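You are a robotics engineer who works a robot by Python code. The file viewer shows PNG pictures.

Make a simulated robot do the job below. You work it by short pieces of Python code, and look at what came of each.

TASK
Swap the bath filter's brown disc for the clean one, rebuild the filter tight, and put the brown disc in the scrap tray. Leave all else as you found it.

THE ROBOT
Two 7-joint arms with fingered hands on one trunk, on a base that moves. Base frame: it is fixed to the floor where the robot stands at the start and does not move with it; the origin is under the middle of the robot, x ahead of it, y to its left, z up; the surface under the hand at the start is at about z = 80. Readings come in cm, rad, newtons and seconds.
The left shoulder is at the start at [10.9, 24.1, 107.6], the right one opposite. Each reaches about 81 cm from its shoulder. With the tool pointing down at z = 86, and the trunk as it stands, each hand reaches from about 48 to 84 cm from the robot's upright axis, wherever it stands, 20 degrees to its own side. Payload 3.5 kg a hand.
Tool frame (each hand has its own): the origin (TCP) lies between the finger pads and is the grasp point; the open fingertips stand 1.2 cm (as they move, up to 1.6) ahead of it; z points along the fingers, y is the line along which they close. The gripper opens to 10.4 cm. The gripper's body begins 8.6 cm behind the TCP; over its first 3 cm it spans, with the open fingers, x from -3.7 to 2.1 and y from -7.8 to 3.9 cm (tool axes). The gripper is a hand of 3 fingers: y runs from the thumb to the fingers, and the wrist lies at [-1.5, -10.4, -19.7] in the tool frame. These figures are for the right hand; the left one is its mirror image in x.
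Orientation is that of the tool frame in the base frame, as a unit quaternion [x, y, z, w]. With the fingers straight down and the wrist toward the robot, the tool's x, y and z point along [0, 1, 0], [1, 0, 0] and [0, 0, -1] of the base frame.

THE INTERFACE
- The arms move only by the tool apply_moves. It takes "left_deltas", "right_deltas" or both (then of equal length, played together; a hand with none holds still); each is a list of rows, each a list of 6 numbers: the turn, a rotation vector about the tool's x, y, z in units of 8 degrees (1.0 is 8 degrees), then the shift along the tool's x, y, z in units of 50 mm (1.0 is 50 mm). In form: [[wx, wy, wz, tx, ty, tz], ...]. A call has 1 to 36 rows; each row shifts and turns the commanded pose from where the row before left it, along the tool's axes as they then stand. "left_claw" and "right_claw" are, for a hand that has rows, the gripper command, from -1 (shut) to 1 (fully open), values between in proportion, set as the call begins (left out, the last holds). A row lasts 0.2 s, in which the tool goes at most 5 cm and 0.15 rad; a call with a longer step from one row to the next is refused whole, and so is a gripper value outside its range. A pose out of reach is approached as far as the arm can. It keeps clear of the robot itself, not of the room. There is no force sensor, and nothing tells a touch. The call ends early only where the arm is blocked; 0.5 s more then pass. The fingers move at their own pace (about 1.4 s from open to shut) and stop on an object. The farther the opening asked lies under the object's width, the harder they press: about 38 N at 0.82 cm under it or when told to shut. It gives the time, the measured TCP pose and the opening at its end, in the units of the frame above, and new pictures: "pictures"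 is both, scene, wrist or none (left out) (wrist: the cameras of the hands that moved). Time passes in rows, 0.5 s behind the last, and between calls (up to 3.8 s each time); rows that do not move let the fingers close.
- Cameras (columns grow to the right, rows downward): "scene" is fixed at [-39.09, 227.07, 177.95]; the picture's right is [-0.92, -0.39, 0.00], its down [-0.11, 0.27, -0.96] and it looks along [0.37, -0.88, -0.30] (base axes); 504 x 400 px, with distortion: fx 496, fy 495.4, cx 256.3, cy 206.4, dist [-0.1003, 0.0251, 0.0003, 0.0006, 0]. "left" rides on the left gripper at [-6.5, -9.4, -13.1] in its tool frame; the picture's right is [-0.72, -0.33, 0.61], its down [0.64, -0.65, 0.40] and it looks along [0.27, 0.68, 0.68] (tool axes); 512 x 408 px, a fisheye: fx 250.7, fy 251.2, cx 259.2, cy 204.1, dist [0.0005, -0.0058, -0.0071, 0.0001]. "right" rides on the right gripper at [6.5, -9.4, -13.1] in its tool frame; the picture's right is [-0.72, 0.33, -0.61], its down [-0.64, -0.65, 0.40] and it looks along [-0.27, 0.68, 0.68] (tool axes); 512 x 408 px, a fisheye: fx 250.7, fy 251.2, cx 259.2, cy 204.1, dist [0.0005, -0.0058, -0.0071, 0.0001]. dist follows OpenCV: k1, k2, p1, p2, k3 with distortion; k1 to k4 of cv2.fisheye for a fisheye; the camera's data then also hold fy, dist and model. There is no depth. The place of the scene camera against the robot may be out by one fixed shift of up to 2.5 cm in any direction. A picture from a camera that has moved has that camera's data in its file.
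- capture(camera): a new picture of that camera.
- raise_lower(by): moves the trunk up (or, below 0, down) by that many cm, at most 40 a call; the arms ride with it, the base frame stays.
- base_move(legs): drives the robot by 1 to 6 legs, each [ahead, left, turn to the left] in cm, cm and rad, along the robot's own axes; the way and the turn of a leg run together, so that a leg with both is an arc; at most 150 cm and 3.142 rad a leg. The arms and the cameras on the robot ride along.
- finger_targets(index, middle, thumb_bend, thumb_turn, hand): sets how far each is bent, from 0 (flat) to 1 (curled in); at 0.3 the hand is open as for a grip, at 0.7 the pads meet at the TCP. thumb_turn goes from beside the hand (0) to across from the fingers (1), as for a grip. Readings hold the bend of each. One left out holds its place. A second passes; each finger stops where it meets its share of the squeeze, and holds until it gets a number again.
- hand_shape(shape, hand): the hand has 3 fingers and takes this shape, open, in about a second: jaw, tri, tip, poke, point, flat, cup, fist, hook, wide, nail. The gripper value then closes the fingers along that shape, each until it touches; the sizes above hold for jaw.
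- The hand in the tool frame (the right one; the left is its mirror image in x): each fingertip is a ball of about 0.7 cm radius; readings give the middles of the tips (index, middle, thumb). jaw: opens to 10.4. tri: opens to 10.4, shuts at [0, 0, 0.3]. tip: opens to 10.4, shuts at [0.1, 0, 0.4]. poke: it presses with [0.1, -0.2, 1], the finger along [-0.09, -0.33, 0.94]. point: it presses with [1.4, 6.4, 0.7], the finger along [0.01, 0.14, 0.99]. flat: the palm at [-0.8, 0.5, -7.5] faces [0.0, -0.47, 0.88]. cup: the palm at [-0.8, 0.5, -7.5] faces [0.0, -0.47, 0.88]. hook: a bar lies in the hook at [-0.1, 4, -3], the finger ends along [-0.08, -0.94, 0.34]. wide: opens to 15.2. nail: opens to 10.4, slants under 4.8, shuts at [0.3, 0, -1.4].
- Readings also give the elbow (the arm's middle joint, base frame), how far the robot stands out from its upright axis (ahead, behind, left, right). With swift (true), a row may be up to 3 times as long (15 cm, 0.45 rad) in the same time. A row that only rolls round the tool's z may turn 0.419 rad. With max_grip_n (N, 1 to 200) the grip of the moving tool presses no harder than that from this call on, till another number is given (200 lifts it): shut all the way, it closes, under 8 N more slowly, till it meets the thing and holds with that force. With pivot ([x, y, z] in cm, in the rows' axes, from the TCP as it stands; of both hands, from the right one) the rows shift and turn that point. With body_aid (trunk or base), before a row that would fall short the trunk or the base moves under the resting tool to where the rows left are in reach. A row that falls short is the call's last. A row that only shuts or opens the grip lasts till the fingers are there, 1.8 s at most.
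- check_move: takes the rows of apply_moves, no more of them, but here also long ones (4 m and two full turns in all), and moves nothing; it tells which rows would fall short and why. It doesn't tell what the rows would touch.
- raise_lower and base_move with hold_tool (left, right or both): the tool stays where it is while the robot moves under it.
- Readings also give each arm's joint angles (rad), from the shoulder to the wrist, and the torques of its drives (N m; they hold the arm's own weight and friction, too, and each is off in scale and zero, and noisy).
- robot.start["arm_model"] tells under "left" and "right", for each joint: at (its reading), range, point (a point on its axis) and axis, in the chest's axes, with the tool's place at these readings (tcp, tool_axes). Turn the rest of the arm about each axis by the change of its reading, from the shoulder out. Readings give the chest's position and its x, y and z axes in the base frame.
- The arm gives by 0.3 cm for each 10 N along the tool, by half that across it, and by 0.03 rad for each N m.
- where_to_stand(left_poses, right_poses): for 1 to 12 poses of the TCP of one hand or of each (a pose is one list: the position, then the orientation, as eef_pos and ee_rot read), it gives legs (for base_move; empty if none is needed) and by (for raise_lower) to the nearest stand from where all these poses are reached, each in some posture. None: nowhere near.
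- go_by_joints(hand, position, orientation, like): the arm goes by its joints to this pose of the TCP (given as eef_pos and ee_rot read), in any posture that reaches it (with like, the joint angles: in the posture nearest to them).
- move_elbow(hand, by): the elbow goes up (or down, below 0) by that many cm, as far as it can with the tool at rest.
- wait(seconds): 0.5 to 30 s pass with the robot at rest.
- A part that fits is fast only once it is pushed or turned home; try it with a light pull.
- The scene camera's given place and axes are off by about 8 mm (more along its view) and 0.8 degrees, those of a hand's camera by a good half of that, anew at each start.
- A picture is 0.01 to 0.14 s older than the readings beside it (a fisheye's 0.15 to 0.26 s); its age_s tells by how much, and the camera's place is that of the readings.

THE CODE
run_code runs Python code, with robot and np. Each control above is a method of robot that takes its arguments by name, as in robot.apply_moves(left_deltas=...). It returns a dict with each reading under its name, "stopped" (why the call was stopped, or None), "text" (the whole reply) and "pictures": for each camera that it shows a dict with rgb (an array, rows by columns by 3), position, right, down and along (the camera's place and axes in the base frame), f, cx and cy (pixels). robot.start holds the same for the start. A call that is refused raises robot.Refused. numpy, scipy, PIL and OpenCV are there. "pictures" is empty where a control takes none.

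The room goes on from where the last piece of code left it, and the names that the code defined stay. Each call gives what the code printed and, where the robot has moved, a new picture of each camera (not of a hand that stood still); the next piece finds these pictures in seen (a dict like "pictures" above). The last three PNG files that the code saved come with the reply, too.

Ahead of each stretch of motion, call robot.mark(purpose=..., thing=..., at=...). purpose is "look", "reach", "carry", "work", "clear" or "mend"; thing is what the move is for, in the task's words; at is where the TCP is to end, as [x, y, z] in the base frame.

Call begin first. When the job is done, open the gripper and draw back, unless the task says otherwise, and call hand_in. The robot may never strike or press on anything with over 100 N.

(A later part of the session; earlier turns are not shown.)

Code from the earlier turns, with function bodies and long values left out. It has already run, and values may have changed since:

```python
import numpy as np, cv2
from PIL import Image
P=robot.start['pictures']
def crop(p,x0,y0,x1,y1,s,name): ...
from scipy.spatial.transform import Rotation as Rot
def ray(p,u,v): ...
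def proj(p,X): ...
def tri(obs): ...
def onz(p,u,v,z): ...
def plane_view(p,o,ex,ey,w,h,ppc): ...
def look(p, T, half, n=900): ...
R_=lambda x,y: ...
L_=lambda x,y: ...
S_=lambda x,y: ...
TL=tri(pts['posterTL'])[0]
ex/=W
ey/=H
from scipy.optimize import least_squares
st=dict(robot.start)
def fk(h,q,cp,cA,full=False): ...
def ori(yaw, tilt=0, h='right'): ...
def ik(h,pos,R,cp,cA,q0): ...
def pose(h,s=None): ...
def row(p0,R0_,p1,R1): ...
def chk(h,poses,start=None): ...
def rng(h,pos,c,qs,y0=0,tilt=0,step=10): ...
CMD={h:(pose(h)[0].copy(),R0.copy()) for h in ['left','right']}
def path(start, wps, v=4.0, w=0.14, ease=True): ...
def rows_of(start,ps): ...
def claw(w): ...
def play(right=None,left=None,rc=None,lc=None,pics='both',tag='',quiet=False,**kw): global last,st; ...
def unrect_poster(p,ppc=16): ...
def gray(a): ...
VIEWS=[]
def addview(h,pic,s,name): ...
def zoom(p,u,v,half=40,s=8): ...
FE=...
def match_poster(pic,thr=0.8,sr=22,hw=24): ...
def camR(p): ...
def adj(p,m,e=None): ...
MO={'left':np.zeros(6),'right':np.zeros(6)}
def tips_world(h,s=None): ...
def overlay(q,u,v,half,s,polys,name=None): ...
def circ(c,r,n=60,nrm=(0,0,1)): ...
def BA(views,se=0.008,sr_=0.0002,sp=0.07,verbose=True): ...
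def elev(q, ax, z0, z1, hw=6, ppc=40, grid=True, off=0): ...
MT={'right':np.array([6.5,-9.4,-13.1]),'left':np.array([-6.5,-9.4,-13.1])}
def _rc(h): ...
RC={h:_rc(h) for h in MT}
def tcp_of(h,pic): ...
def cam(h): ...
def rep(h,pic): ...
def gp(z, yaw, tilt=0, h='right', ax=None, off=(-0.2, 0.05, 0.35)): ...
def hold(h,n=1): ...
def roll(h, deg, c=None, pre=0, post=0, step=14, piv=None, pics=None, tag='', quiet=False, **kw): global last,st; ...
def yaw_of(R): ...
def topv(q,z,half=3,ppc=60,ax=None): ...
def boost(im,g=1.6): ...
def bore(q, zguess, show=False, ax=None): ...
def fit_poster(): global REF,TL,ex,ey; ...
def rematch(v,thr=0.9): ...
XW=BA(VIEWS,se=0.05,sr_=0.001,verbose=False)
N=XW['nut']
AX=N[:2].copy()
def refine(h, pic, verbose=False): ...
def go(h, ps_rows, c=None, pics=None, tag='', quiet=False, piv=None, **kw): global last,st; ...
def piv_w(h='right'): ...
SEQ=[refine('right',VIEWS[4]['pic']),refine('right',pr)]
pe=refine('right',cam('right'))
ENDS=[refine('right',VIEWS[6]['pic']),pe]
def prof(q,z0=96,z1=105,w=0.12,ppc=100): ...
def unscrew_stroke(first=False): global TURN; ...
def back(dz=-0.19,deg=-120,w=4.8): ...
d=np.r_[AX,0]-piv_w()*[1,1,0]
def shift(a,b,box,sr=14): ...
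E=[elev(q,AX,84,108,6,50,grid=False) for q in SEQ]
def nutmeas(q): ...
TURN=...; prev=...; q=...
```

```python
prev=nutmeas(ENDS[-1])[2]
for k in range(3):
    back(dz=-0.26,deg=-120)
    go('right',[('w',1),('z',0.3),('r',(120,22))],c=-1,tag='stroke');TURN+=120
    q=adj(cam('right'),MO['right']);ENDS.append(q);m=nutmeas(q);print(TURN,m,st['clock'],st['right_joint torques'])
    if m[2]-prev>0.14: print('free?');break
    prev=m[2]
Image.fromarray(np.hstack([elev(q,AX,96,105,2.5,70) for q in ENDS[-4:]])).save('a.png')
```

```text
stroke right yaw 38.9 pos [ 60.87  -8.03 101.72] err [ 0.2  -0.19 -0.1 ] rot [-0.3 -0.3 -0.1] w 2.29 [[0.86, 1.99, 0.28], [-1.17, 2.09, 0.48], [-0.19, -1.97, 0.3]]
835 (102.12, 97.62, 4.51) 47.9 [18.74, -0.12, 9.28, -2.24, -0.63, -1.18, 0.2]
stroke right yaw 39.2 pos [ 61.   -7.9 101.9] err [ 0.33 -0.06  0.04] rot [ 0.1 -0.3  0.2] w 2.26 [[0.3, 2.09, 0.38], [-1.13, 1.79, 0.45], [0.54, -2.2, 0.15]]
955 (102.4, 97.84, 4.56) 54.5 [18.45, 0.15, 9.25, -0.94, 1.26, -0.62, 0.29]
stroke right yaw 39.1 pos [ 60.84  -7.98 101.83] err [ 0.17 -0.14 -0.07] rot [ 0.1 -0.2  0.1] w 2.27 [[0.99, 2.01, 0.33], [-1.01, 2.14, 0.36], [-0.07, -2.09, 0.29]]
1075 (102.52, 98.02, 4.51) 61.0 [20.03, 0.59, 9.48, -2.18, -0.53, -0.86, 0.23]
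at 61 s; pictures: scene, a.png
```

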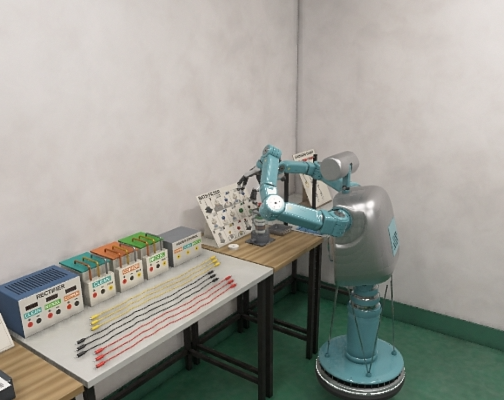

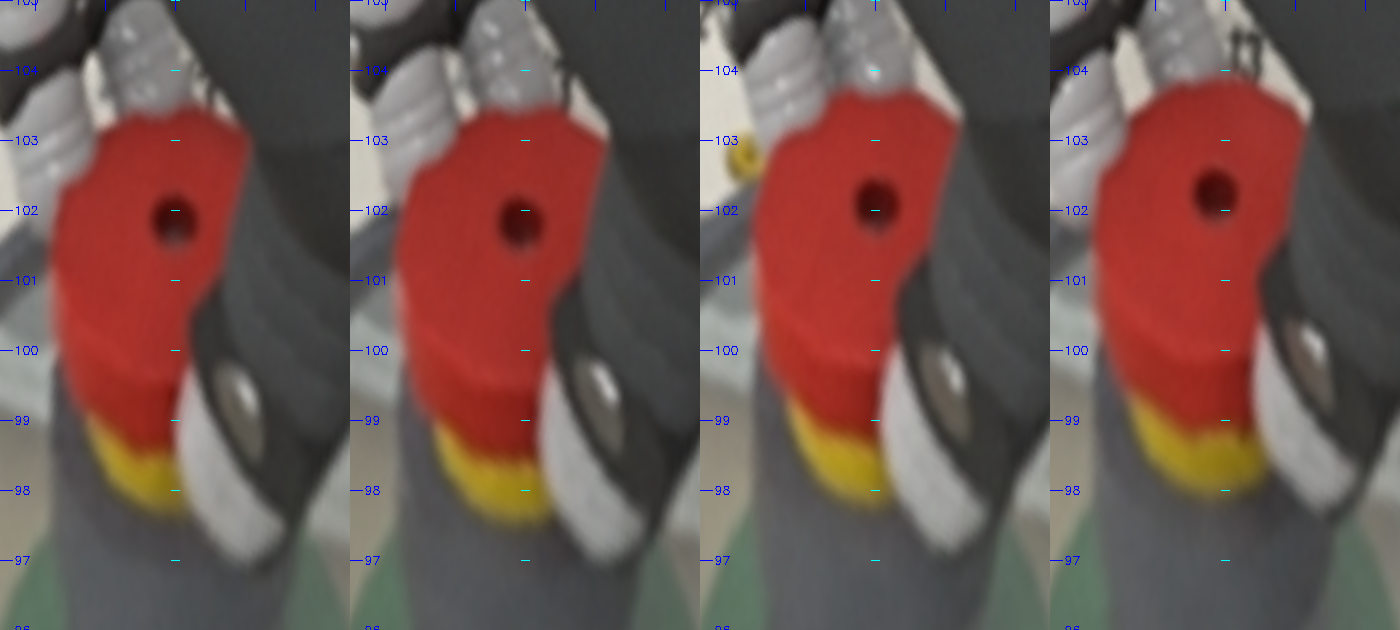

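```python
go('right',[('z',0.4)],tag='pull')
q=adj(cam('right'),MO['right']);print(nutmeas(q),st['right_joint torques'])
Image.fromarray(np.hstack([elev(x,AX,96,105,2.5,70) for x in [ENDS[-1],q]])).save('a.png')
pl=cam('left');ql=adj(pl,MO['left']);Image.fromarray(look(ql,N,5,600)).save('b.png')
```

```text
pull right yaw 38.9 pos [ 60.85  -7.99 101.88] err [ 0.18 -0.15 -0.42] rot [-0.1  0.  -0.1] w 2.27 [[0.99, 2.01, 0.33], [-0.99, 2.02, 0.32], [0.0, -2.15, 0.2]]
(102.48, 97.96, 4.52) [23.68, 2.19, 11.94, -2.12, -0.62, -1.35, 0.39]
at 62 s; pictures: scene, a.png, b.png
```

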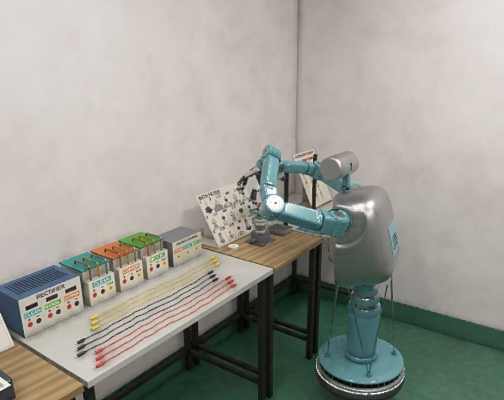

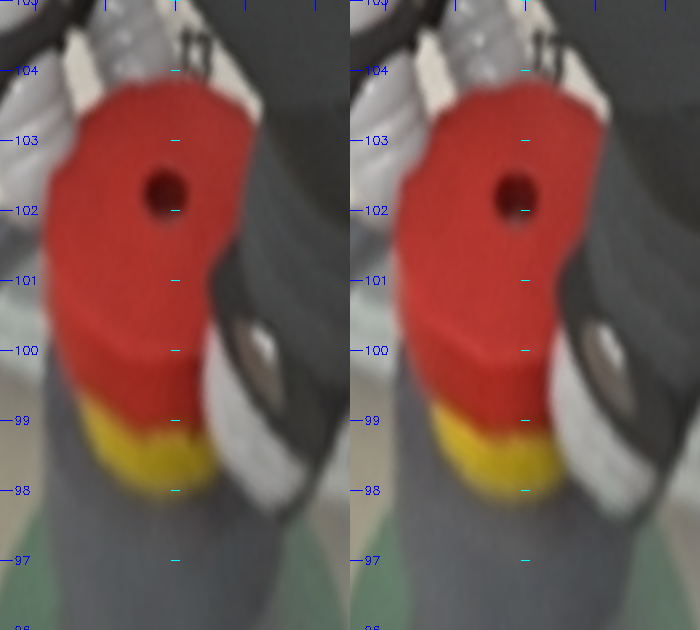

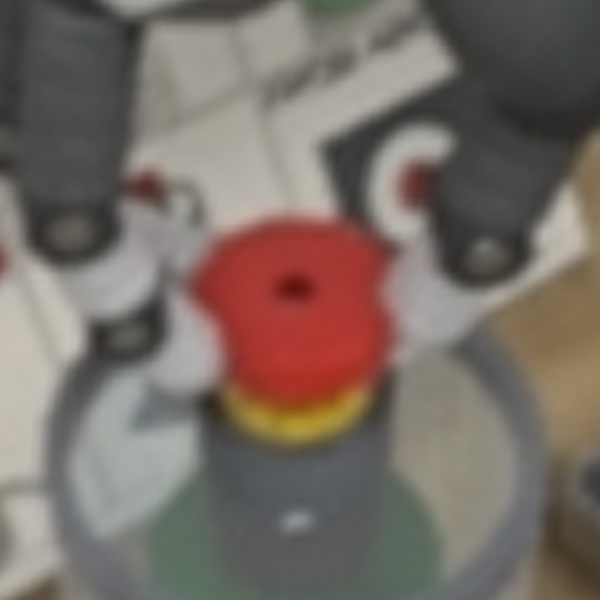

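```python
prev=4.55
for k in range(3):
    back(dz=-0.62 if k==0 else -0.32,deg=-120)
    go('right',[('w',1),('z',0.35),('r',(120,22))],c=-1,tag='stroke');TURN+=120
    q=adj(cam('right'),MO['right']);ENDS.append(q);m=nutmeas(q);print(TURN,m,st['clock'],st['right_joint torques'])
    if m[2]-prev>0.16: print('free?');break
    prev=m[2]
Image.fromarray(np.hstack([elev(q,AX,96,105,2.5,70) for q in ENDS[-4:]])).save('a.png')
```

```text
stroke right yaw 38.9 pos [ 60.82  -7.77 101.99] err [ 0.15  0.07 -0.04] rot [ 0.1 -0.2 -0.1] w 2.29 [[0.37, 2.07, 0.43], [-1.15, 2.08, 0.35], [0.22, -2.02, 0.36]]
1195 (102.36, 97.74, 4.63) 68.0 [20.11, 3.1, 8.12, -1.81, -0.73, -0.28, 0.01]
stroke right yaw 39.7 pos [ 60.61  -7.52 101.82] err [-0.06  0.32 -0.24] rot [ 0.  -0.5  0.7] w 2.2 [[0.39, 1.81, 0.27], [-1.13, 2.0, 0.38], [0.16, -2.06, 0.15]]
1315 (102.46, 97.74, 4.71) 75.2 [19.29, 7.26, 7.36, -3.36, -2.49, 0.09, -0.2]
stroke right yaw 39.4 pos [ 60.84  -7.89 102.05] err [ 0.17 -0.05 -0.04] rot [-0.1 -0.7  0.4] w 2.02 [[0.79, 1.93, 0.47], [-1.16, 1.86, 0.39], [0.1, -2.07, 0.26]]
1435 (102.5, 97.84, 4.67) 81.8 [18.8, 1.98, 8.6, -2.03, -0.16, -0.53, 0.1]
at 82 s; pictures: scene, a.png
```

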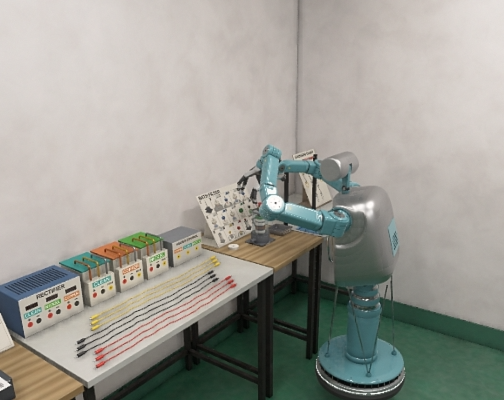

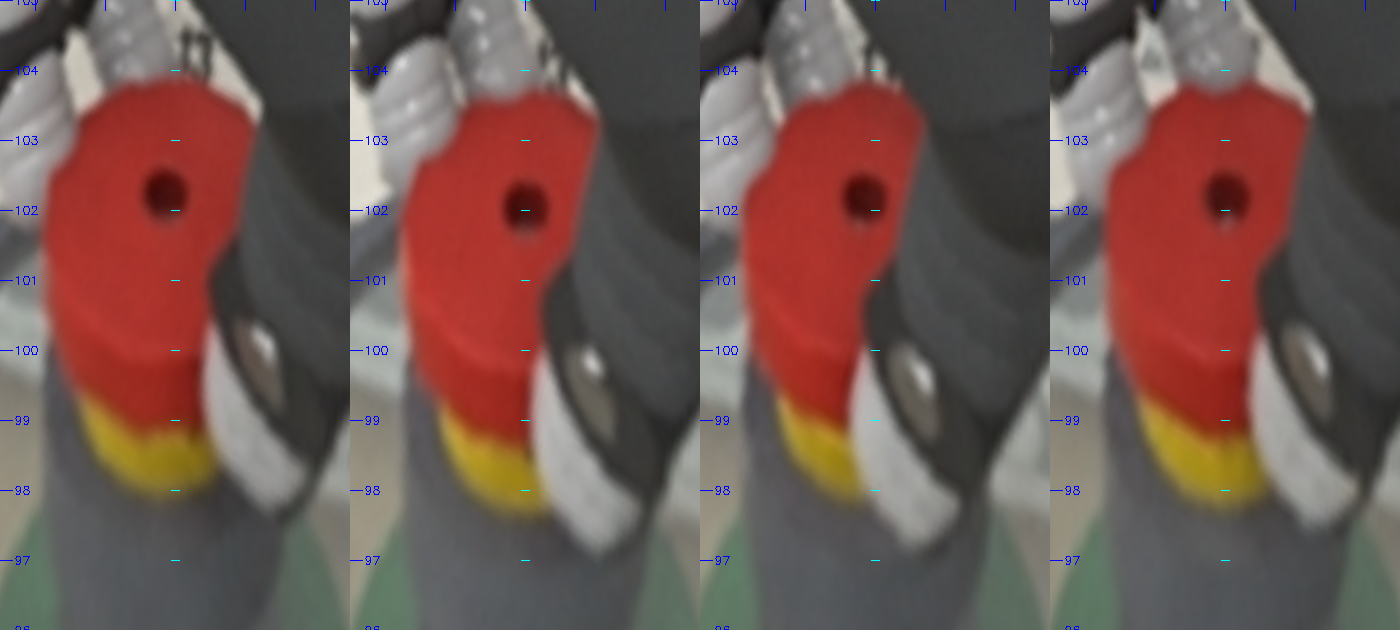

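```python
prev=4.69
for k in range(3):
    back(dz=-0.31,deg=-120)
    go('right',[('w',1),('z',0.35),('r',(120,22))],c=-1,tag='stroke',max_grip_n=22);TURN+=120
    q=adj(cam('right'),MO['right']);ENDS.append(q);m=nutmeas(q);print(TURN,m,st['clock'],st['right_joint torques'])
    if m[2]-prev>0.16: print('free?');break
    prev=m[2]
Image.fromarray(np.hstack([elev(q,AX,96,105,2.5,70) for q in ENDS[-4:]])).save('a.png')
```

```text
stroke right yaw 39.2 pos [ 60.71  -7.91 102.27] err [ 0.04 -0.07  0.14] rot [ 0.2 -0.1  0.2] w 2.71 [[0.6, 2.0, 0.37], [-1.13, 2.0, 0.37], [-0.07, -2.28, 0.23]]
1555 (102.38, 97.44, 4.93) 88.1 [15.41, 0.01, 6.13, -1.7, -0.22, -0.47, 0.24]
free?
at 88 s; pictures: scene, right, a.png
```

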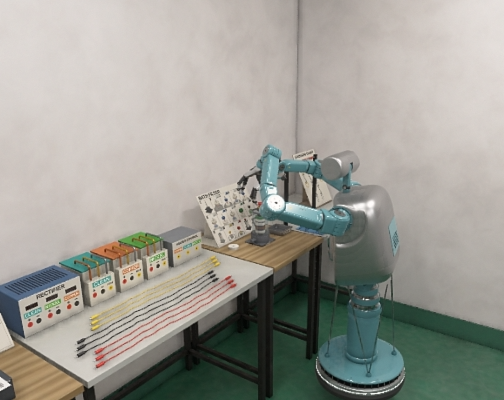

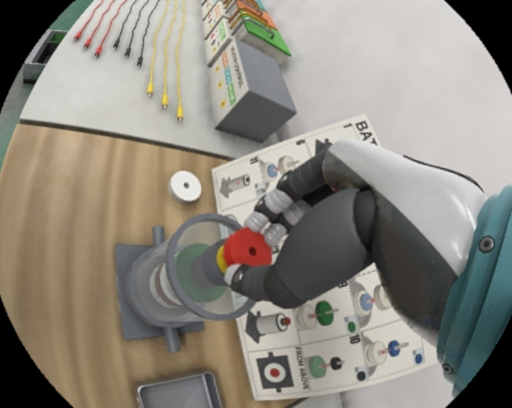

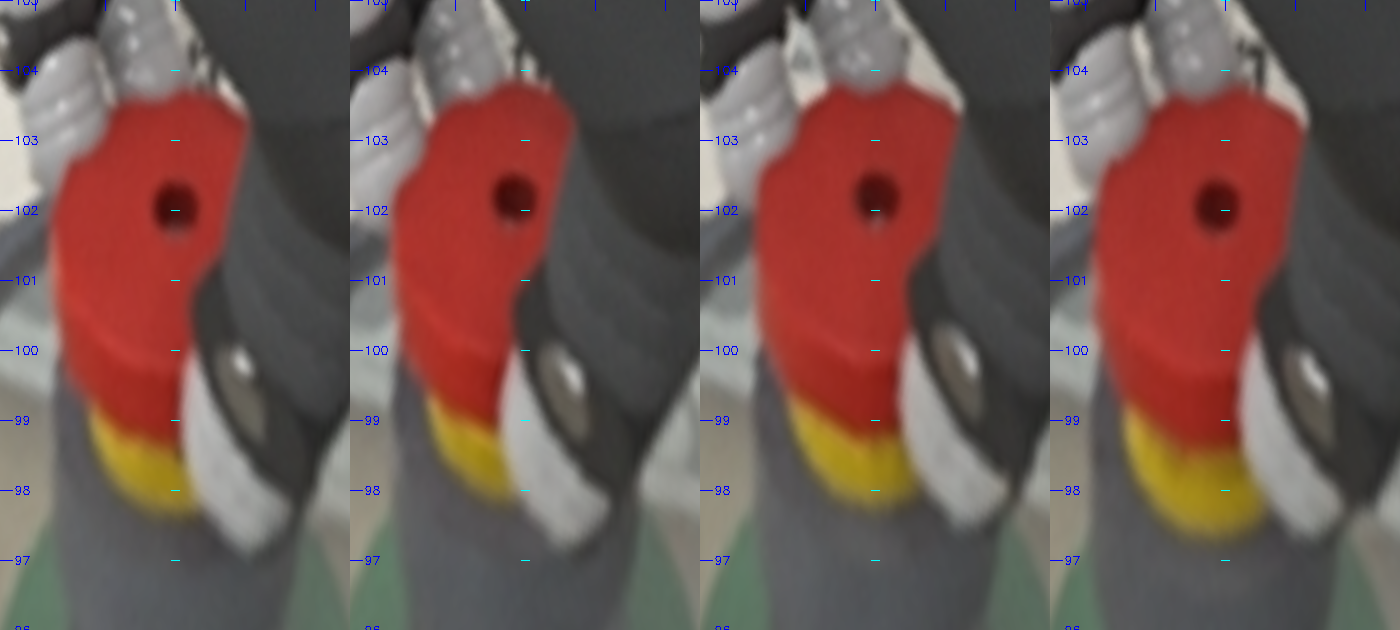

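```python
RED_FREE=dict(cmd=(CMD['right'][0].copy(),CMD['right'][1].copy()),pic=ENDS[-1],turn=TURN,st=st)
print(chk('right',[([57,-12,106],ori(25)),([45,-18,95],ori(10)),([45,-18,81.2],ori(10))],CMD['right'])['text'])
robot.mark(purpose='carry',thing='red nut: set it aside on the table',at=[45,-18,81.3])
p,R=CMD['right']
r=play(right=path(CMD['right'],[(p+[0,0,1.2],R),(p+[0,0,2.5],R),(p+[-0.5,-3,4],ori(30))],v=1.5),tag='lift red')
pr=cam('right');q=refine('right',pr,True);addview('right',pr,st,'r7');rematch(VIEWS[-1])
pl=cam('left');ql=refine('left',pl,True)
Image.fromarray(np.hstack([elev(q,AX,96,105,3,80),elev(ql,AX,96,105,3,80),zoom(q,250,250,45,8)])).save('a.png')
```

```text
every row is in reach
right fingertips at the last pose, as now bent (base frame): [[46.9, -17.2, 80.9], [47.2, -18.8, 80.9], [42.9, -18.6, 81.1]]
lift red right n 5 pos [ 60.24 -10.89 106.15] err [ 0.07 -0.05  0.02] rot [ 0.2 -0.1 -0.1] w 2.72 [[0.6, 2.0, 0.37], [-1.13, 2.0, 0.37], [-0.07, -2.28, 0.23]]
refine 13 [-0.18 -0.1  -0.03] [ 0.09  0.11 -0.  ]
refine 26 [-0.06 -0.02  0.03] [ 0.01  0.04 -0.07]
at 90 s; pictures: scene, right, a.png
```

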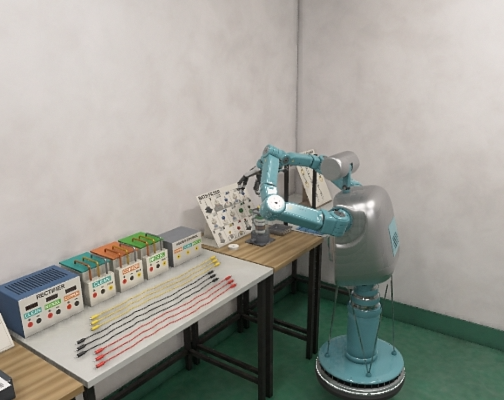

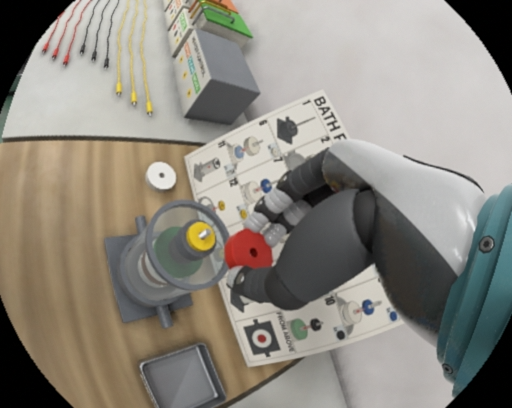

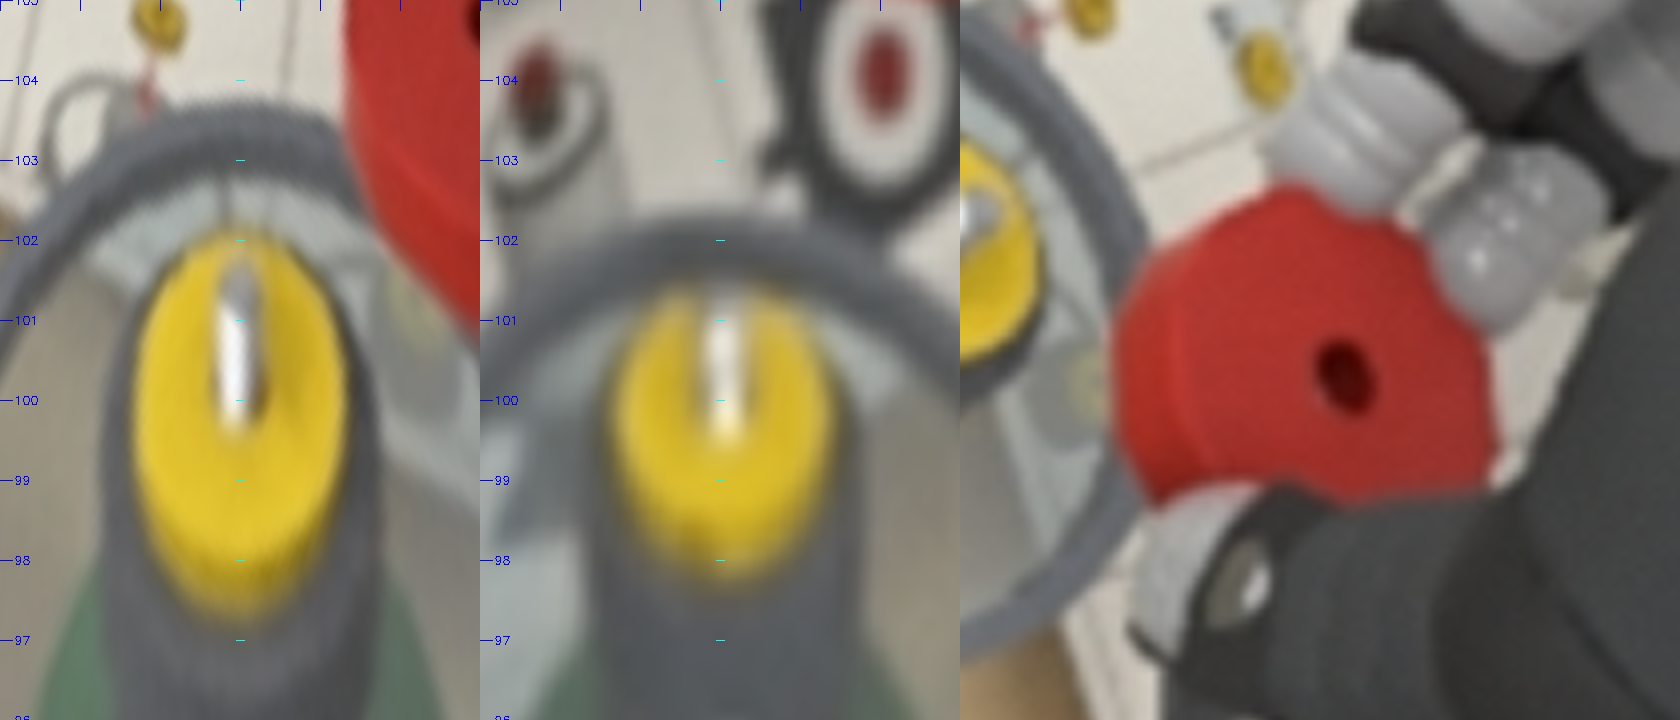

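```python
def gridview(q,x1,y1,w,h,z,ppc=16):
    im=plane_view(q,[x1,y1,z],[0,-1,0],[-1,0,0],w,h,ppc).copy()
    for x in range(int(np.ceil((x1-h)/5))*5,int(x1)+1,5):
        v=int((x1-x)*ppc);cv2.line(im,(0,v),(im.shape[1],v),(0,0,255),1);cv2.putText(im,str(x),(2,v-2),0,.45,(255,0,0),1)
    for y in range(int(np.ceil((y1-w)/5))*5,int(y1)+1,5):
        u=int((y1-y)*ppc);cv2.line(im,(u,0),(u,im.shape[0]),(0,0,255),1);cv2.putText(im,str(y),(u+2,12),0,.45,(255,0,0),1)
    return im
Image.fromarray(gridview(q,82,26,68,54,80.1,18)).save('a.png')
qa=adj(VIEWS[0]['pic'],MO['right']);qb=adj(VIEWS[3]['pic'],MO['right']);qc=adj(VIEWS[2]['pic'],MO['right'])
print('post foot',onz(qa,186,312,80.1),onz(qb,254,216,80.1),'post2 foot',onz(qa,289,388,80.1),onz(qc,339,339,80.1))
print('post top', tri([(qb,418,119),(adj(VIEWS[4]['pic'],MO['right']),447,103)]), tri([(qb,418,119),(P['scene'],180+640/6,130+205/6)]))
print(tri([(qa,437,393),(P['scene'],180+808/6,130+168/6)]))
```

```text
post foot [ 54.2356498  -35.17973809  80.1       ] [ 56.50192419 -35.17815804  80.1       ] post2 foot [ 48.81192271 -69.24573371  80.1       ] [ 48.61345786 -68.8498134   80.1       ]
post top (array([ 56.25120907, -34.43887426, 118.32237305]), [array([-0.3, -0.4]), array([0.3, 0.5])]) (array([ 54.17424295, -41.37456901, 117.15020046]), [array([-3.4,  4.7]), array([-0.5, -1.8])])
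(array([ 50.71907662, -90.10045068, 112.11002069]), [array([-4.3,  0.1]), array([ 0.3, -1.8])])
at 90 s; pictures: a.png
```

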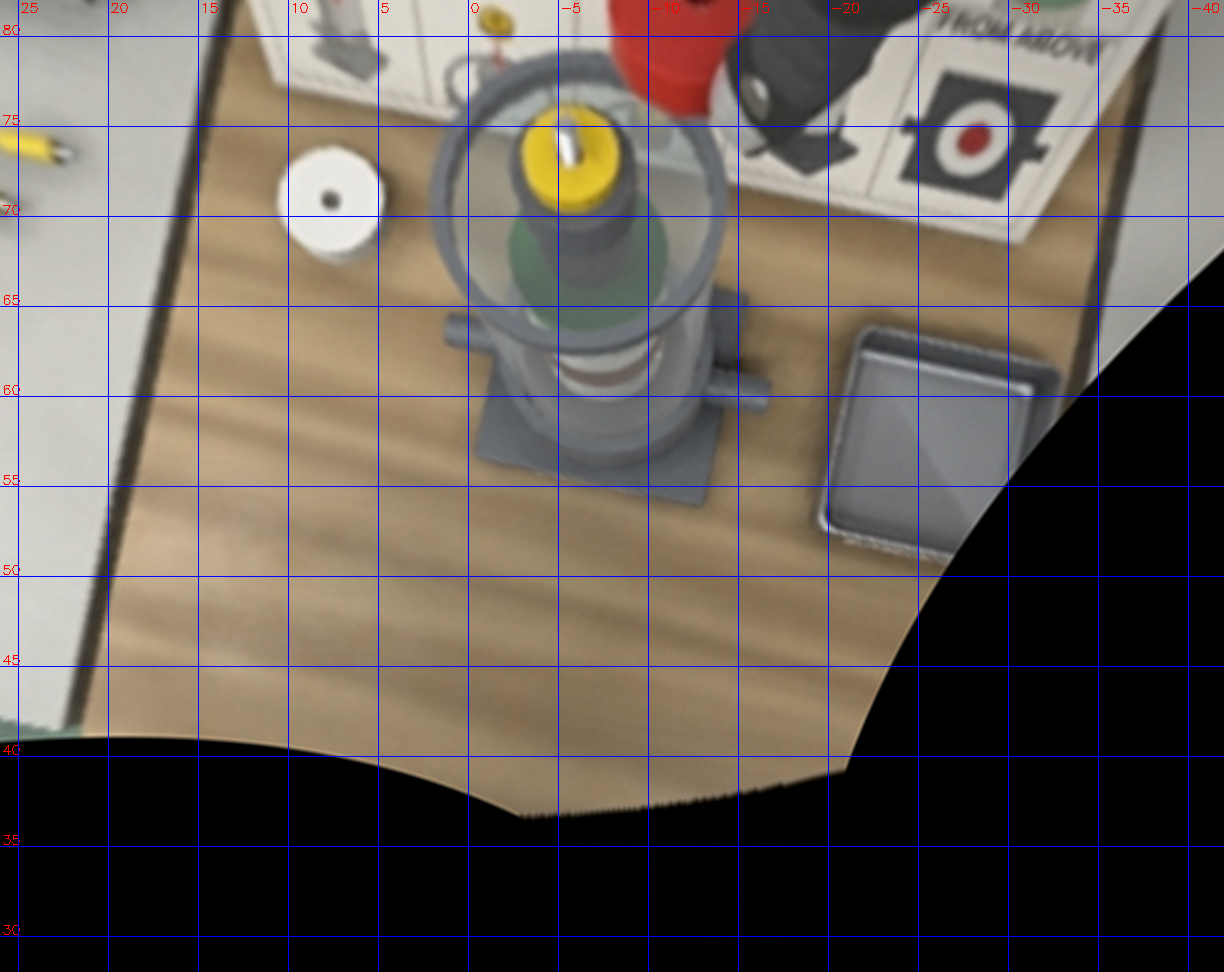

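```python
def tors(h='right'): return st[h+'_joint torques']
REDP=np.array([45.,-19.])
r=play(right=path(CMD['right'],[([52,-16,103],ori(20)),([45.5,-19,92],ori(10)),([45,-19,85],ori(10)),([45,-19,82.2],ori(10))]),tag='to table')
print(tors())
pr=cam('right');q=adj(pr,MO['right']);rep('right',pr)
for yaw in [0,-15,-30,-45]:
    print(yaw,chk('right',[([50,-5,105],ori(0)),gp(100,yaw,22,ax=(70,7)),gp(81,yaw,22,ax=(70,7))],CMD['right'])['text'].split('\n')[0][:300])
for yaw in [-30,-15,0,15,30]:
    print('rod',yaw,chk('right',[([50,-5,105],ori(0)),gp(104,yaw,22),gp(88.5,yaw,22)],CMD['right'])['text'].split('\n')[0][:300])
for yaw in [0,-30,-45]:
    print('L bowl',yaw,chk('left',[gp(108,yaw,0,'left'),gp(98.5,yaw,0,'left'),gp(118,yaw,0,'left')],CMD['left'])['text'].split('\n')[0][:300])
    print('L clean',yaw,chk('left',[gp(100,yaw,22,'left',ax=(70,7)),gp(81,yaw,22,'left',ax=(70,7)),gp(104,yaw,22,'left'),gp(88.5,yaw,22,'left')],CMD['left'])['text'].split('\n')[0][:300])
```

```text
to table right n 10 pos [ 44.83 -19.18  82.36] err [-0.17 -0.18  0.16] rot [0.1 0.1 0.1] w 2.72 [[0.6, 2.0, 0.37], [-1.13, 2.0, 0.37], [-0.07, -2.28, 0.23]]
[9.85, 0.01, 5.02, 0.07, -0.75, -0.21, 0.19]
  true right [ 44.73 -19.07  82.34] -cmd [-0.27 -0.07  0.14] [ 0.05 -0.04  0.12]
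0 every row is in reach
-15 every row is in reach
-30 every row is in reach
-45 every row is in reach
rod -30 every row is in reach
rod -15 every row is in reach
rod 0 every row is in reach
rod 15 every row is in reach
rod 30 every row is in reach
L bowl 0 left hand would fall short: row 3 (row 3: joint 2 at its end (1 is at the shoulder); short by 0.7 cm and 0.0 rad; the last pose is in reach with the trunk moved by 5.0 cm; with body_aid the robot looks for a place from which the rows are in reach)
L clean 0 every row is in reach
L bowl -30 every row is in reach
L clean -30 every row is in reach
L bowl -45 every row is in reach
L clean -45 left hand would fall short: row 1 (row 1: the arm is stretched; short by 0.5 cm and 0.017 rad; another posture of the arm reaches the last pose; with body_aid the robot looks for a place from which the rows are in reach)
at 92 s; pictures: scene, right
```

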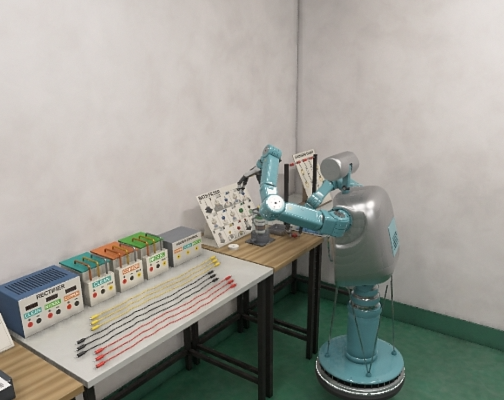

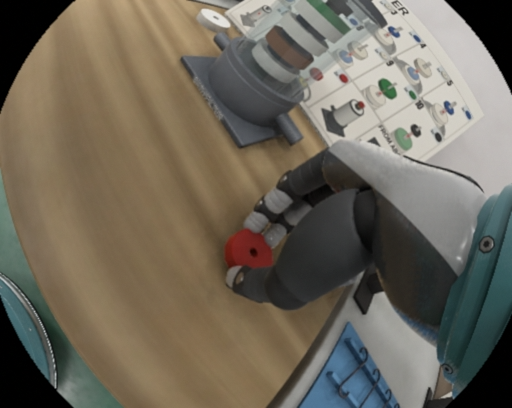

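```python
addview('right',pr,st,'r8');rematch(VIEWS[-1],0.85);q=refine('right',pr,True);QSIDE=q
Image.fromarray(np.hstack([elev(q,AX,79,100,6,45),elev(q,AX,79,100,6,45,off=2.7),elev(q,AX,79,100,6,45,off=1.8)])).save('a.png')
a=np.array([56.7,-0.4,81.5]);b=np.array([54.0,-13,81.5]);e=(b-a)/np.linalg.norm(b-a)
Image.fromarray(plane_view(q,a-e+[0,0,1],e,[0,0,-1],15,4,80)).save('b.png')
```

```text
refine 12 [ 0.18 -0.07  0.07] [ 0.03 -0.    0.03]
at 92 s; pictures: a.png, b.png
```

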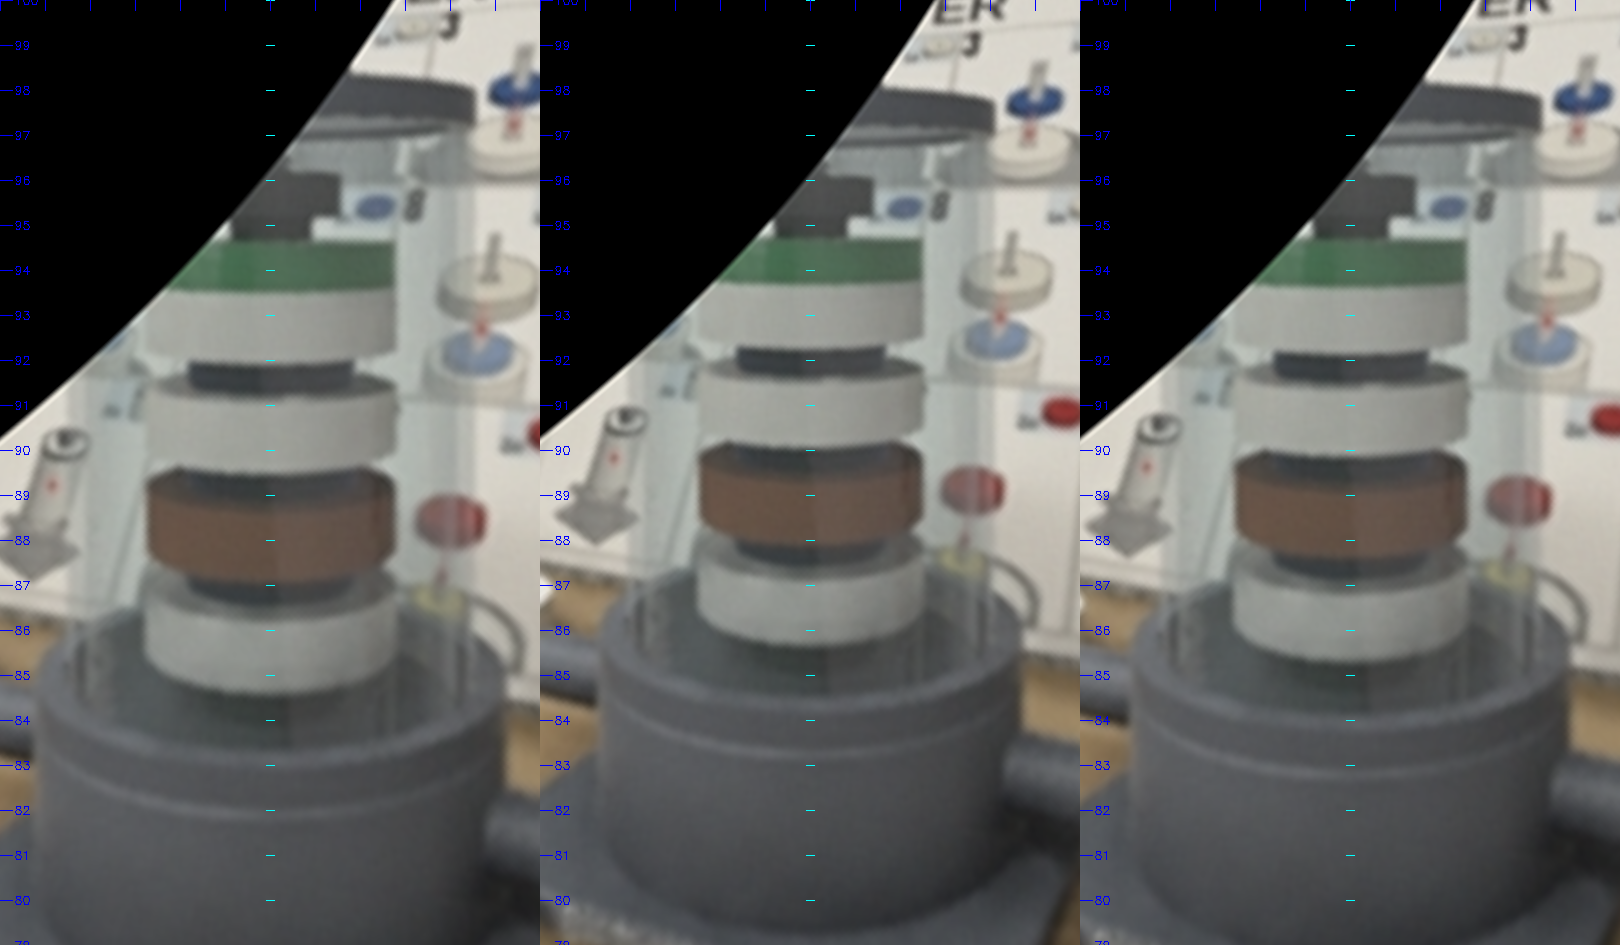

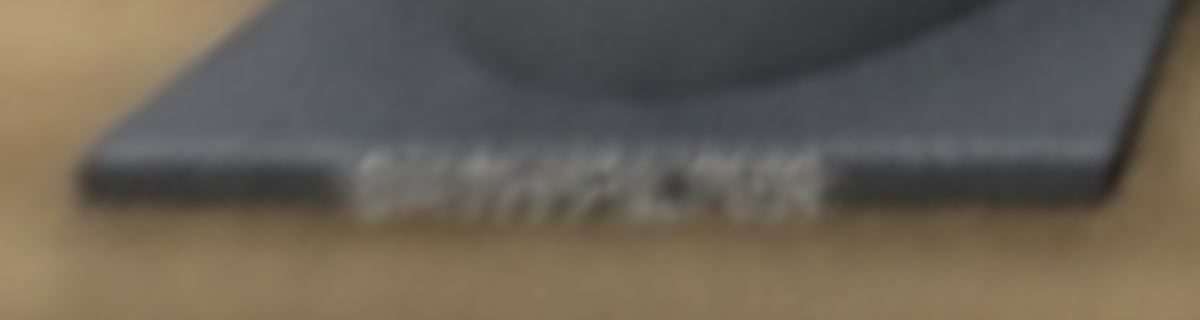

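```python
p,R=CMD['right']
r=play(right=[(p-[0,0,0.5],R),(p-[0,0,0.85],R)],tag='down',pics=None);print(tors())
REDC=(CMD['right'][0].copy(),CMD['right'][1].copy())
print(st['right_joint angles'],st['right_elbow'])
robot.mark(purpose='clear',thing='red nut; the left hand goes to the bowl',at=[45,-19,90])
p,R=CMD['right']
rp=hold('right',2)+path(CMD['right'],[(p+[0,0,9],R)],v=3)
CMD['left']=(CMD['left'][0]+[0.03,-0.02,0.05],CMD['left'][1])
lp=path(CMD['left'],[([58,0,112],ori(-20,0,'left')),gp(104.5,-30,0,'left')])
r=play(right=rp,left=lp,rc=claw(5.2),lc=claw(5.4),tag='clear')
print(st['right_joint angles'],st['right_elbow'],st['left_joint angles'])
pl=cam('left');addview('left',pl,st,'l1');rematch(VIEWS[-1],0.85);ql=refine('left',pl,True)
Image.fromarray(np.hstack([elev(ql,AX,94,105,4,70),topv(ql,100.1,4,96.25)])).save('a.png')
```

```text
down right n 2 pos [ 45.07 -19.19  81.57] err [ 0.07 -0.19  0.22] rot [ 0.1 -0.1  0.1] w 2.78 [[0.6, 2.0, 0.37], [-1.15, 1.95, 0.22], [0.1, -2.22, 0.2]]
[8.95, 0.19, 4.31, 0.22, -0.52, -0.17, 0.14]
[1.986, 1.04, -2.002, 2.473, -2.423, 1.19, -1.665] [28.59, -48.72, 108.37]
clear right n 9 pos [ 45.09 -19.1   90.64] err [ 0.09 -0.1   0.29] rot [ 0.1  0.1 -0. ] w 5.2 [[0.58, 3.23, 0.42], [-1.09, 3.35, 0.28], [-0.02, -3.42, 0.38]]
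clear left n 9 pos [ 60.89  -8.26 105.11] err [ 0.17 -0.13  0.26] rot [-0.  -0.2  0.2] w 5.28 [[-0.58, 3.41, 0.33], [1.12, 3.44, 0.38], [-0.05, -3.52, 0.27]]
[2.197, 1.068, -1.843, 2.487, -2.049, 1.271, -1.799] [26.92, -49.2, 112.79] [2.046, -0.002, -1.267, 1.143, 1.26, -1.414, 0.63]
refine 8 [0.07 0.17 0.09] [ 0.19 -0.14  0.05]
at 95 s; pictures: scene, right, left, a.png
```

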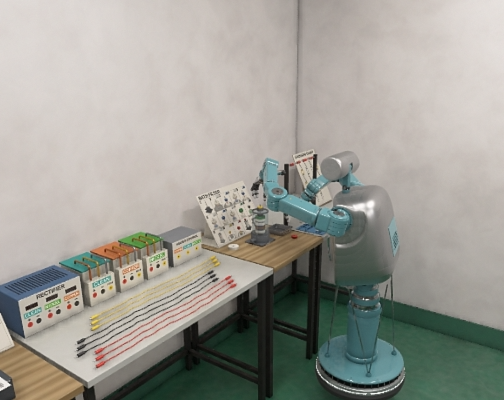

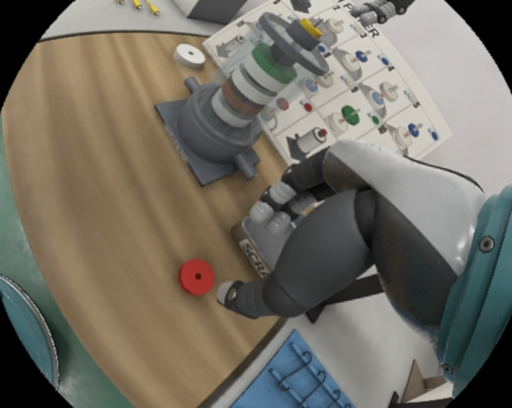

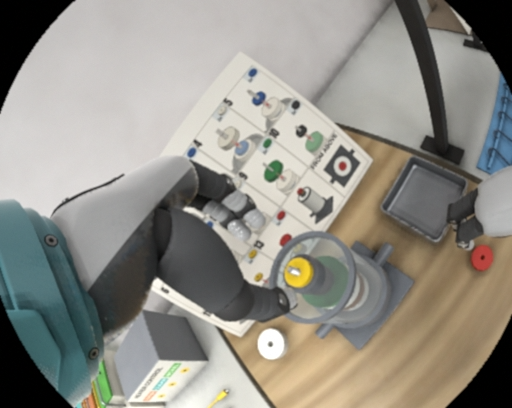

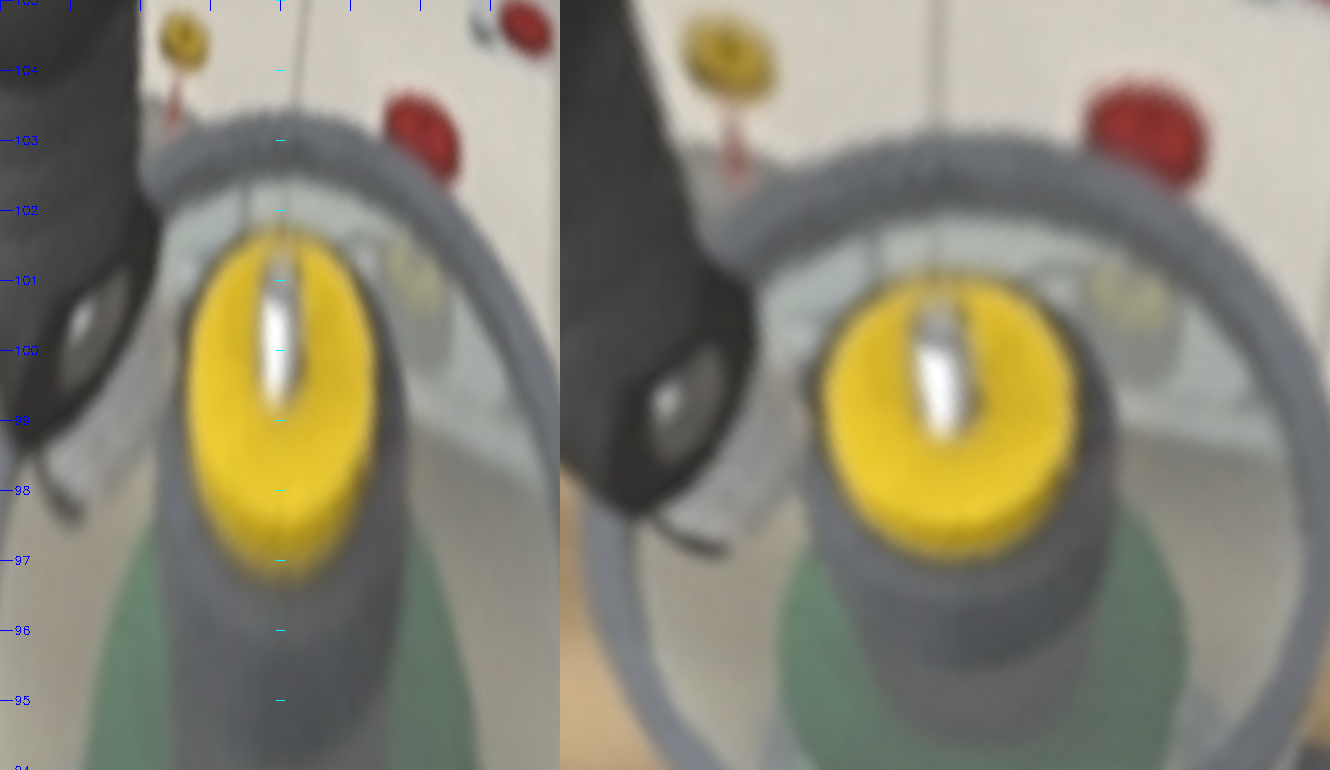

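```python
pr=cam('right');addview('right',pr,st,'r9')
FE+=[(x,y) for x in [201,329,457] for y in [150,285]]+[(x,y) for x in [75,201,329,457,586] for y in [432]]+[(x,y) for x in [20,640] for y in [58,198,335]]
def rematch(v,thr=0.86,e=None,tol=0.5,sr=8):
    q=adj(v['pic'],MO[v['h']],e);o=match_poster(q,thr,sr=sr,hw=20)
    keep={k:u for k,u in v.get('obs',{}).items() if k[0]!='p'}
    def Xf(k): return XW[k] if k in XW else TL+ex*(FE[int(k[1:])][0]+.5)/16+ey*(FE[int(k[1:])][1]+.5)/16
    o={k:u for k,u in o.items() if np.hypot(u[0]-259,u[1]-204)<245 and 6<u[1]<402}
    ee=np.zeros(6)
    if len(o)>=3:
        ks=list(o);X=np.array([Xf(k) for k in ks]);uv=np.array([o[k] for k in ks])
        def f(x):
            d=(proj(adj(v['pic'],MO[v['h']],x),X)-uv).ravel()/.1;return np.r_[x[:3]/.25,x[3:]/.004,d/(1+d*d/2)**.35]
        ee=least_squares(f,np.zeros(6),x_scale=[1,1,1,.02,.02,.02]).x
        d=np.linalg.norm(proj(adj(v['pic'],MO[v['h']],ee),X)-uv,axis=1);o={k:o[k] for k,x in zip(ks,d) if x<tol}
    v['obs']={**o,**keep};return ee
def hole_uv(q,X,r=1.2):
    im=gray(topv(q,X[2],r,50,X[:2]));n=im.shape[0];g=np.hypot(*np.meshgrid(np.arange(n)-n/2+.5,np.arange(n)-n/2+.5))
    return im
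def disc_centre(q,X,R=2.78,it=3):
    # centre of the white disc's top face from its outline on the far and side arcs
    X=np.array(X,float)
    for _ in range(it):
        a=(X-q['position'])[:2];a0=np.arctan2(a[1],a[0]);th=a0+np.radians(np.linspace(-85,85,35));rs=np.linspace(-.7,.7,57)
        Pn=X+np.stack([np.cos(th),np.sin(th),0*th],-1)[:,None]*(R+rs)[None,:,None];uv=proj(q,Pn).astype(np.float32)
        s=cv2.remap(q['rgb'],uv[...,0],uv[...,1],cv2.INTER_CUBIC).astype(float)[...,2]
        from scipy.ndimage import gaussian_filter1d as G
        d=rs[np.argmin(G(s,2,axis=1,order=1),1)]
        A=np.stack([np.cos(th),np.sin(th)],-1);x=least_squares(lambda x:A@x-d,[0,0],loss='soft_l1',f_scale=.03).x;X[:2]+=x
    return X
def dark_centre(q,X,r=1.0):
    im=gray(topv(q,X[2],r,50,X[:2]));w=np.clip(np.percentile(im,80)*.8-im,0,None);n=len(im);yy,xx=np.mgrid[:n,:n]
    return proj(q,[X[0]+r-((w*yy).sum()/w.sum()+.5)/50,X[1]+r-((w*xx).sum()/w.sum()+.5)/50,X[2]])
for it in range(2):
    for v in VIEWS:
        e=rematch(v);e=rematch(v,e=e,tol=0.3,sr=5)
        if v['name'] in('r3','r4','r5','r6','r7','l1','r9'): v['obs']['clean']=dark_centre(adj(v['pic'],MO[v['h']],e),XW['clean'])
    XW=BA(VIEWS,se=0.08,sr_=0.0015,verbose=it==1)
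N=XW['nut'];AX=N[:2].copy()
def refine(h,pic,verbose=False):
    v=dict(h=h,pic=pic);e=rematch(v);rematch(v,e=e,tol=0.3,sr=5);ks=[k for k in v['obs'] if k in XW]
    if len(ks)<3:
        if verbose:print('refine: too few')
        return adj(pic,MO[h])
    X=np.array([XW[k] for k in ks]);uv=np.array([v['obs'][k] for k in ks])
    def f(e):
        d=(proj(adj(pic,MO[h],e),X)-uv).ravel()/.07;return np.r_[e[:3]/.09,e[3:]/.0015,d/(1+d*d/8)**.25]
    s=least_squares(f,e,x_scale=[1,1,1,.02,.02,.02])
    if verbose:print('refine',len(ks),np.round(s.x[:3],2),np.round(np.degrees(s.x[3:]),2))
    q=adj(pic,MO[h],s.x);q['e']=s.x;return q
ql=refine('left',pl,True);q=refine('right',pr,True);q7=refine('right',[v for v in VIEWS if v['name']=='r7'][0]['pic'],True)
Image.fromarray(np.hstack([elev(x,AX,94,105,3,70) for x in(ql,q7,q)])).save('a.png')
```

```text
right [0.06 0.26 0.35] [-0.53  0.28  0.02] sd [0.14 0.1  0.15] [0.09 0.07 0.09]
left [ 0.15  0.   -0.6 ] [-0.11  0.27  0.16] sd [0.15 0.11 0.16] [0.11 0.09 0.11]
r0 42 rms 0.05 [-0.05 -0.08  0.09] [ 0.01 -0.04  0.12]
l0 42 rms 0.07 [ 0.01 -0.1  -0.02] [-0.05 -0.02  0.09]
r1 46 rms 0.05 [-0.07  0.01 -0.  ] [-0.12 -0.02  0.07]
r2 29 rms 0.06 [ 0.06  0.07 -0.03] [-0.04  0.21  0.09]
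r3 27 rms 0.04 [-0.07 -0.04 -0.08] [-0.05  0.01 -0.04]
r4 33 rms 0.07 [-0.01  0.02  0.06] [ 0.12 -0.29 -0.38]
r5 18 rms 0.06 [ 0.09  0.17 -0.03] [-0.08  0.01  0.07]
r6 27 rms 0.04 [ 0.05 -0.03  0.04] [ 0.08  0.04 -0.17]
r7 21 rms 0.05 [-0.15 -0.06 -0.01] [0.08 0.06 0.11]
r8 17 rms 0.04 [ 0.2   0.01 -0.02] [-0.02  0.03  0.06]
l1 21 rms 0.06 [0.01 0.09 0.05] [ 0.06  0.01 -0.1 ]
r9 19 rms 0.03 [-0.06 -0.05 -0.04] [0.01 0.08 0.04]
clean [70.11  7.17 81.22] [0.07 0.07 0.23]
nut [ 60.83  -7.91 101.36] [0.04 0.04 0.22]
refine 20 [0.   0.09 0.04] [ 0.06 -0.01 -0.1 ]
refine 18 [-0.07 -0.05 -0.04] [0.01 0.07 0.04]
refine 21 [-0.15 -0.08 -0.02] [0.1  0.05 0.12]
at 95 s; pictures: a.png
```

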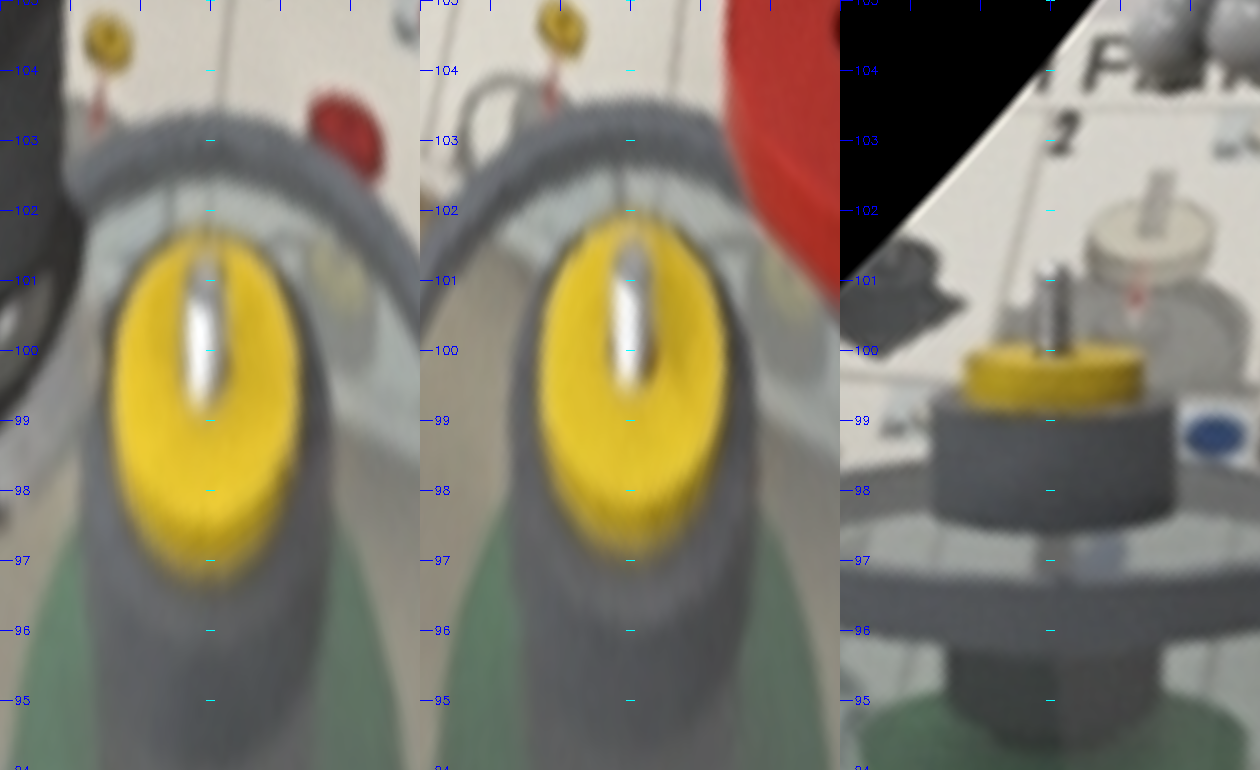

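```python
def tip_px(h,tips):
    m=MO[h];Rn=RC[h]@Rot.from_rotvec(m[3:]).as_matrix()
    q=dict(P[h]);q['position']=MT[h]+RC[h]@m[:3];q['right'],q['down'],q['along']=Rn.T;return q
outs=[]
for h,pic,s,u,v in[('right',VIEWS[3]['pic'],VIEWS[3]['st'],262,212),('right',pr,st,265,215),('left',pl,st,245,220)]:
    qq=tip_px(h,None);qq['rgb']=pic['rgb'];T=np.array(s[h+'_fingertips']);print(h,T,proj(qq,T))
    outs.append(overlay(qq,u,v,28,9,[(circ(t,.7,40,t-qq['position']),(0,255,0)) for t in T]))
Image.fromarray(np.hstack(outs)).save('a.png')
```

```text
right [[ 0.57  3.94  0.42]
 [-1.08  3.97  0.4 ]
 [-0.06 -4.02  0.29]] [[261.49019672 205.78031315]
 [276.5194166  218.57603052]
 [228.19331658 299.76449801]]
right [[ 0.58  3.23  0.42]
 [-1.09  3.35  0.28]
 [-0.02 -3.42  0.38]] [[258.43832277 211.90153143]
 [275.42584205 223.64589805]
 [230.65846042 291.38075022]]
left [[-0.58  3.41  0.33]
 [ 1.12  3.44  0.38]
 [-0.05 -3.52  0.27]] [[253.59022534 214.55662558]
 [239.17869803 227.53453646]
 [281.39896305 292.36684708]]
at 95 s; pictures: a.png
```

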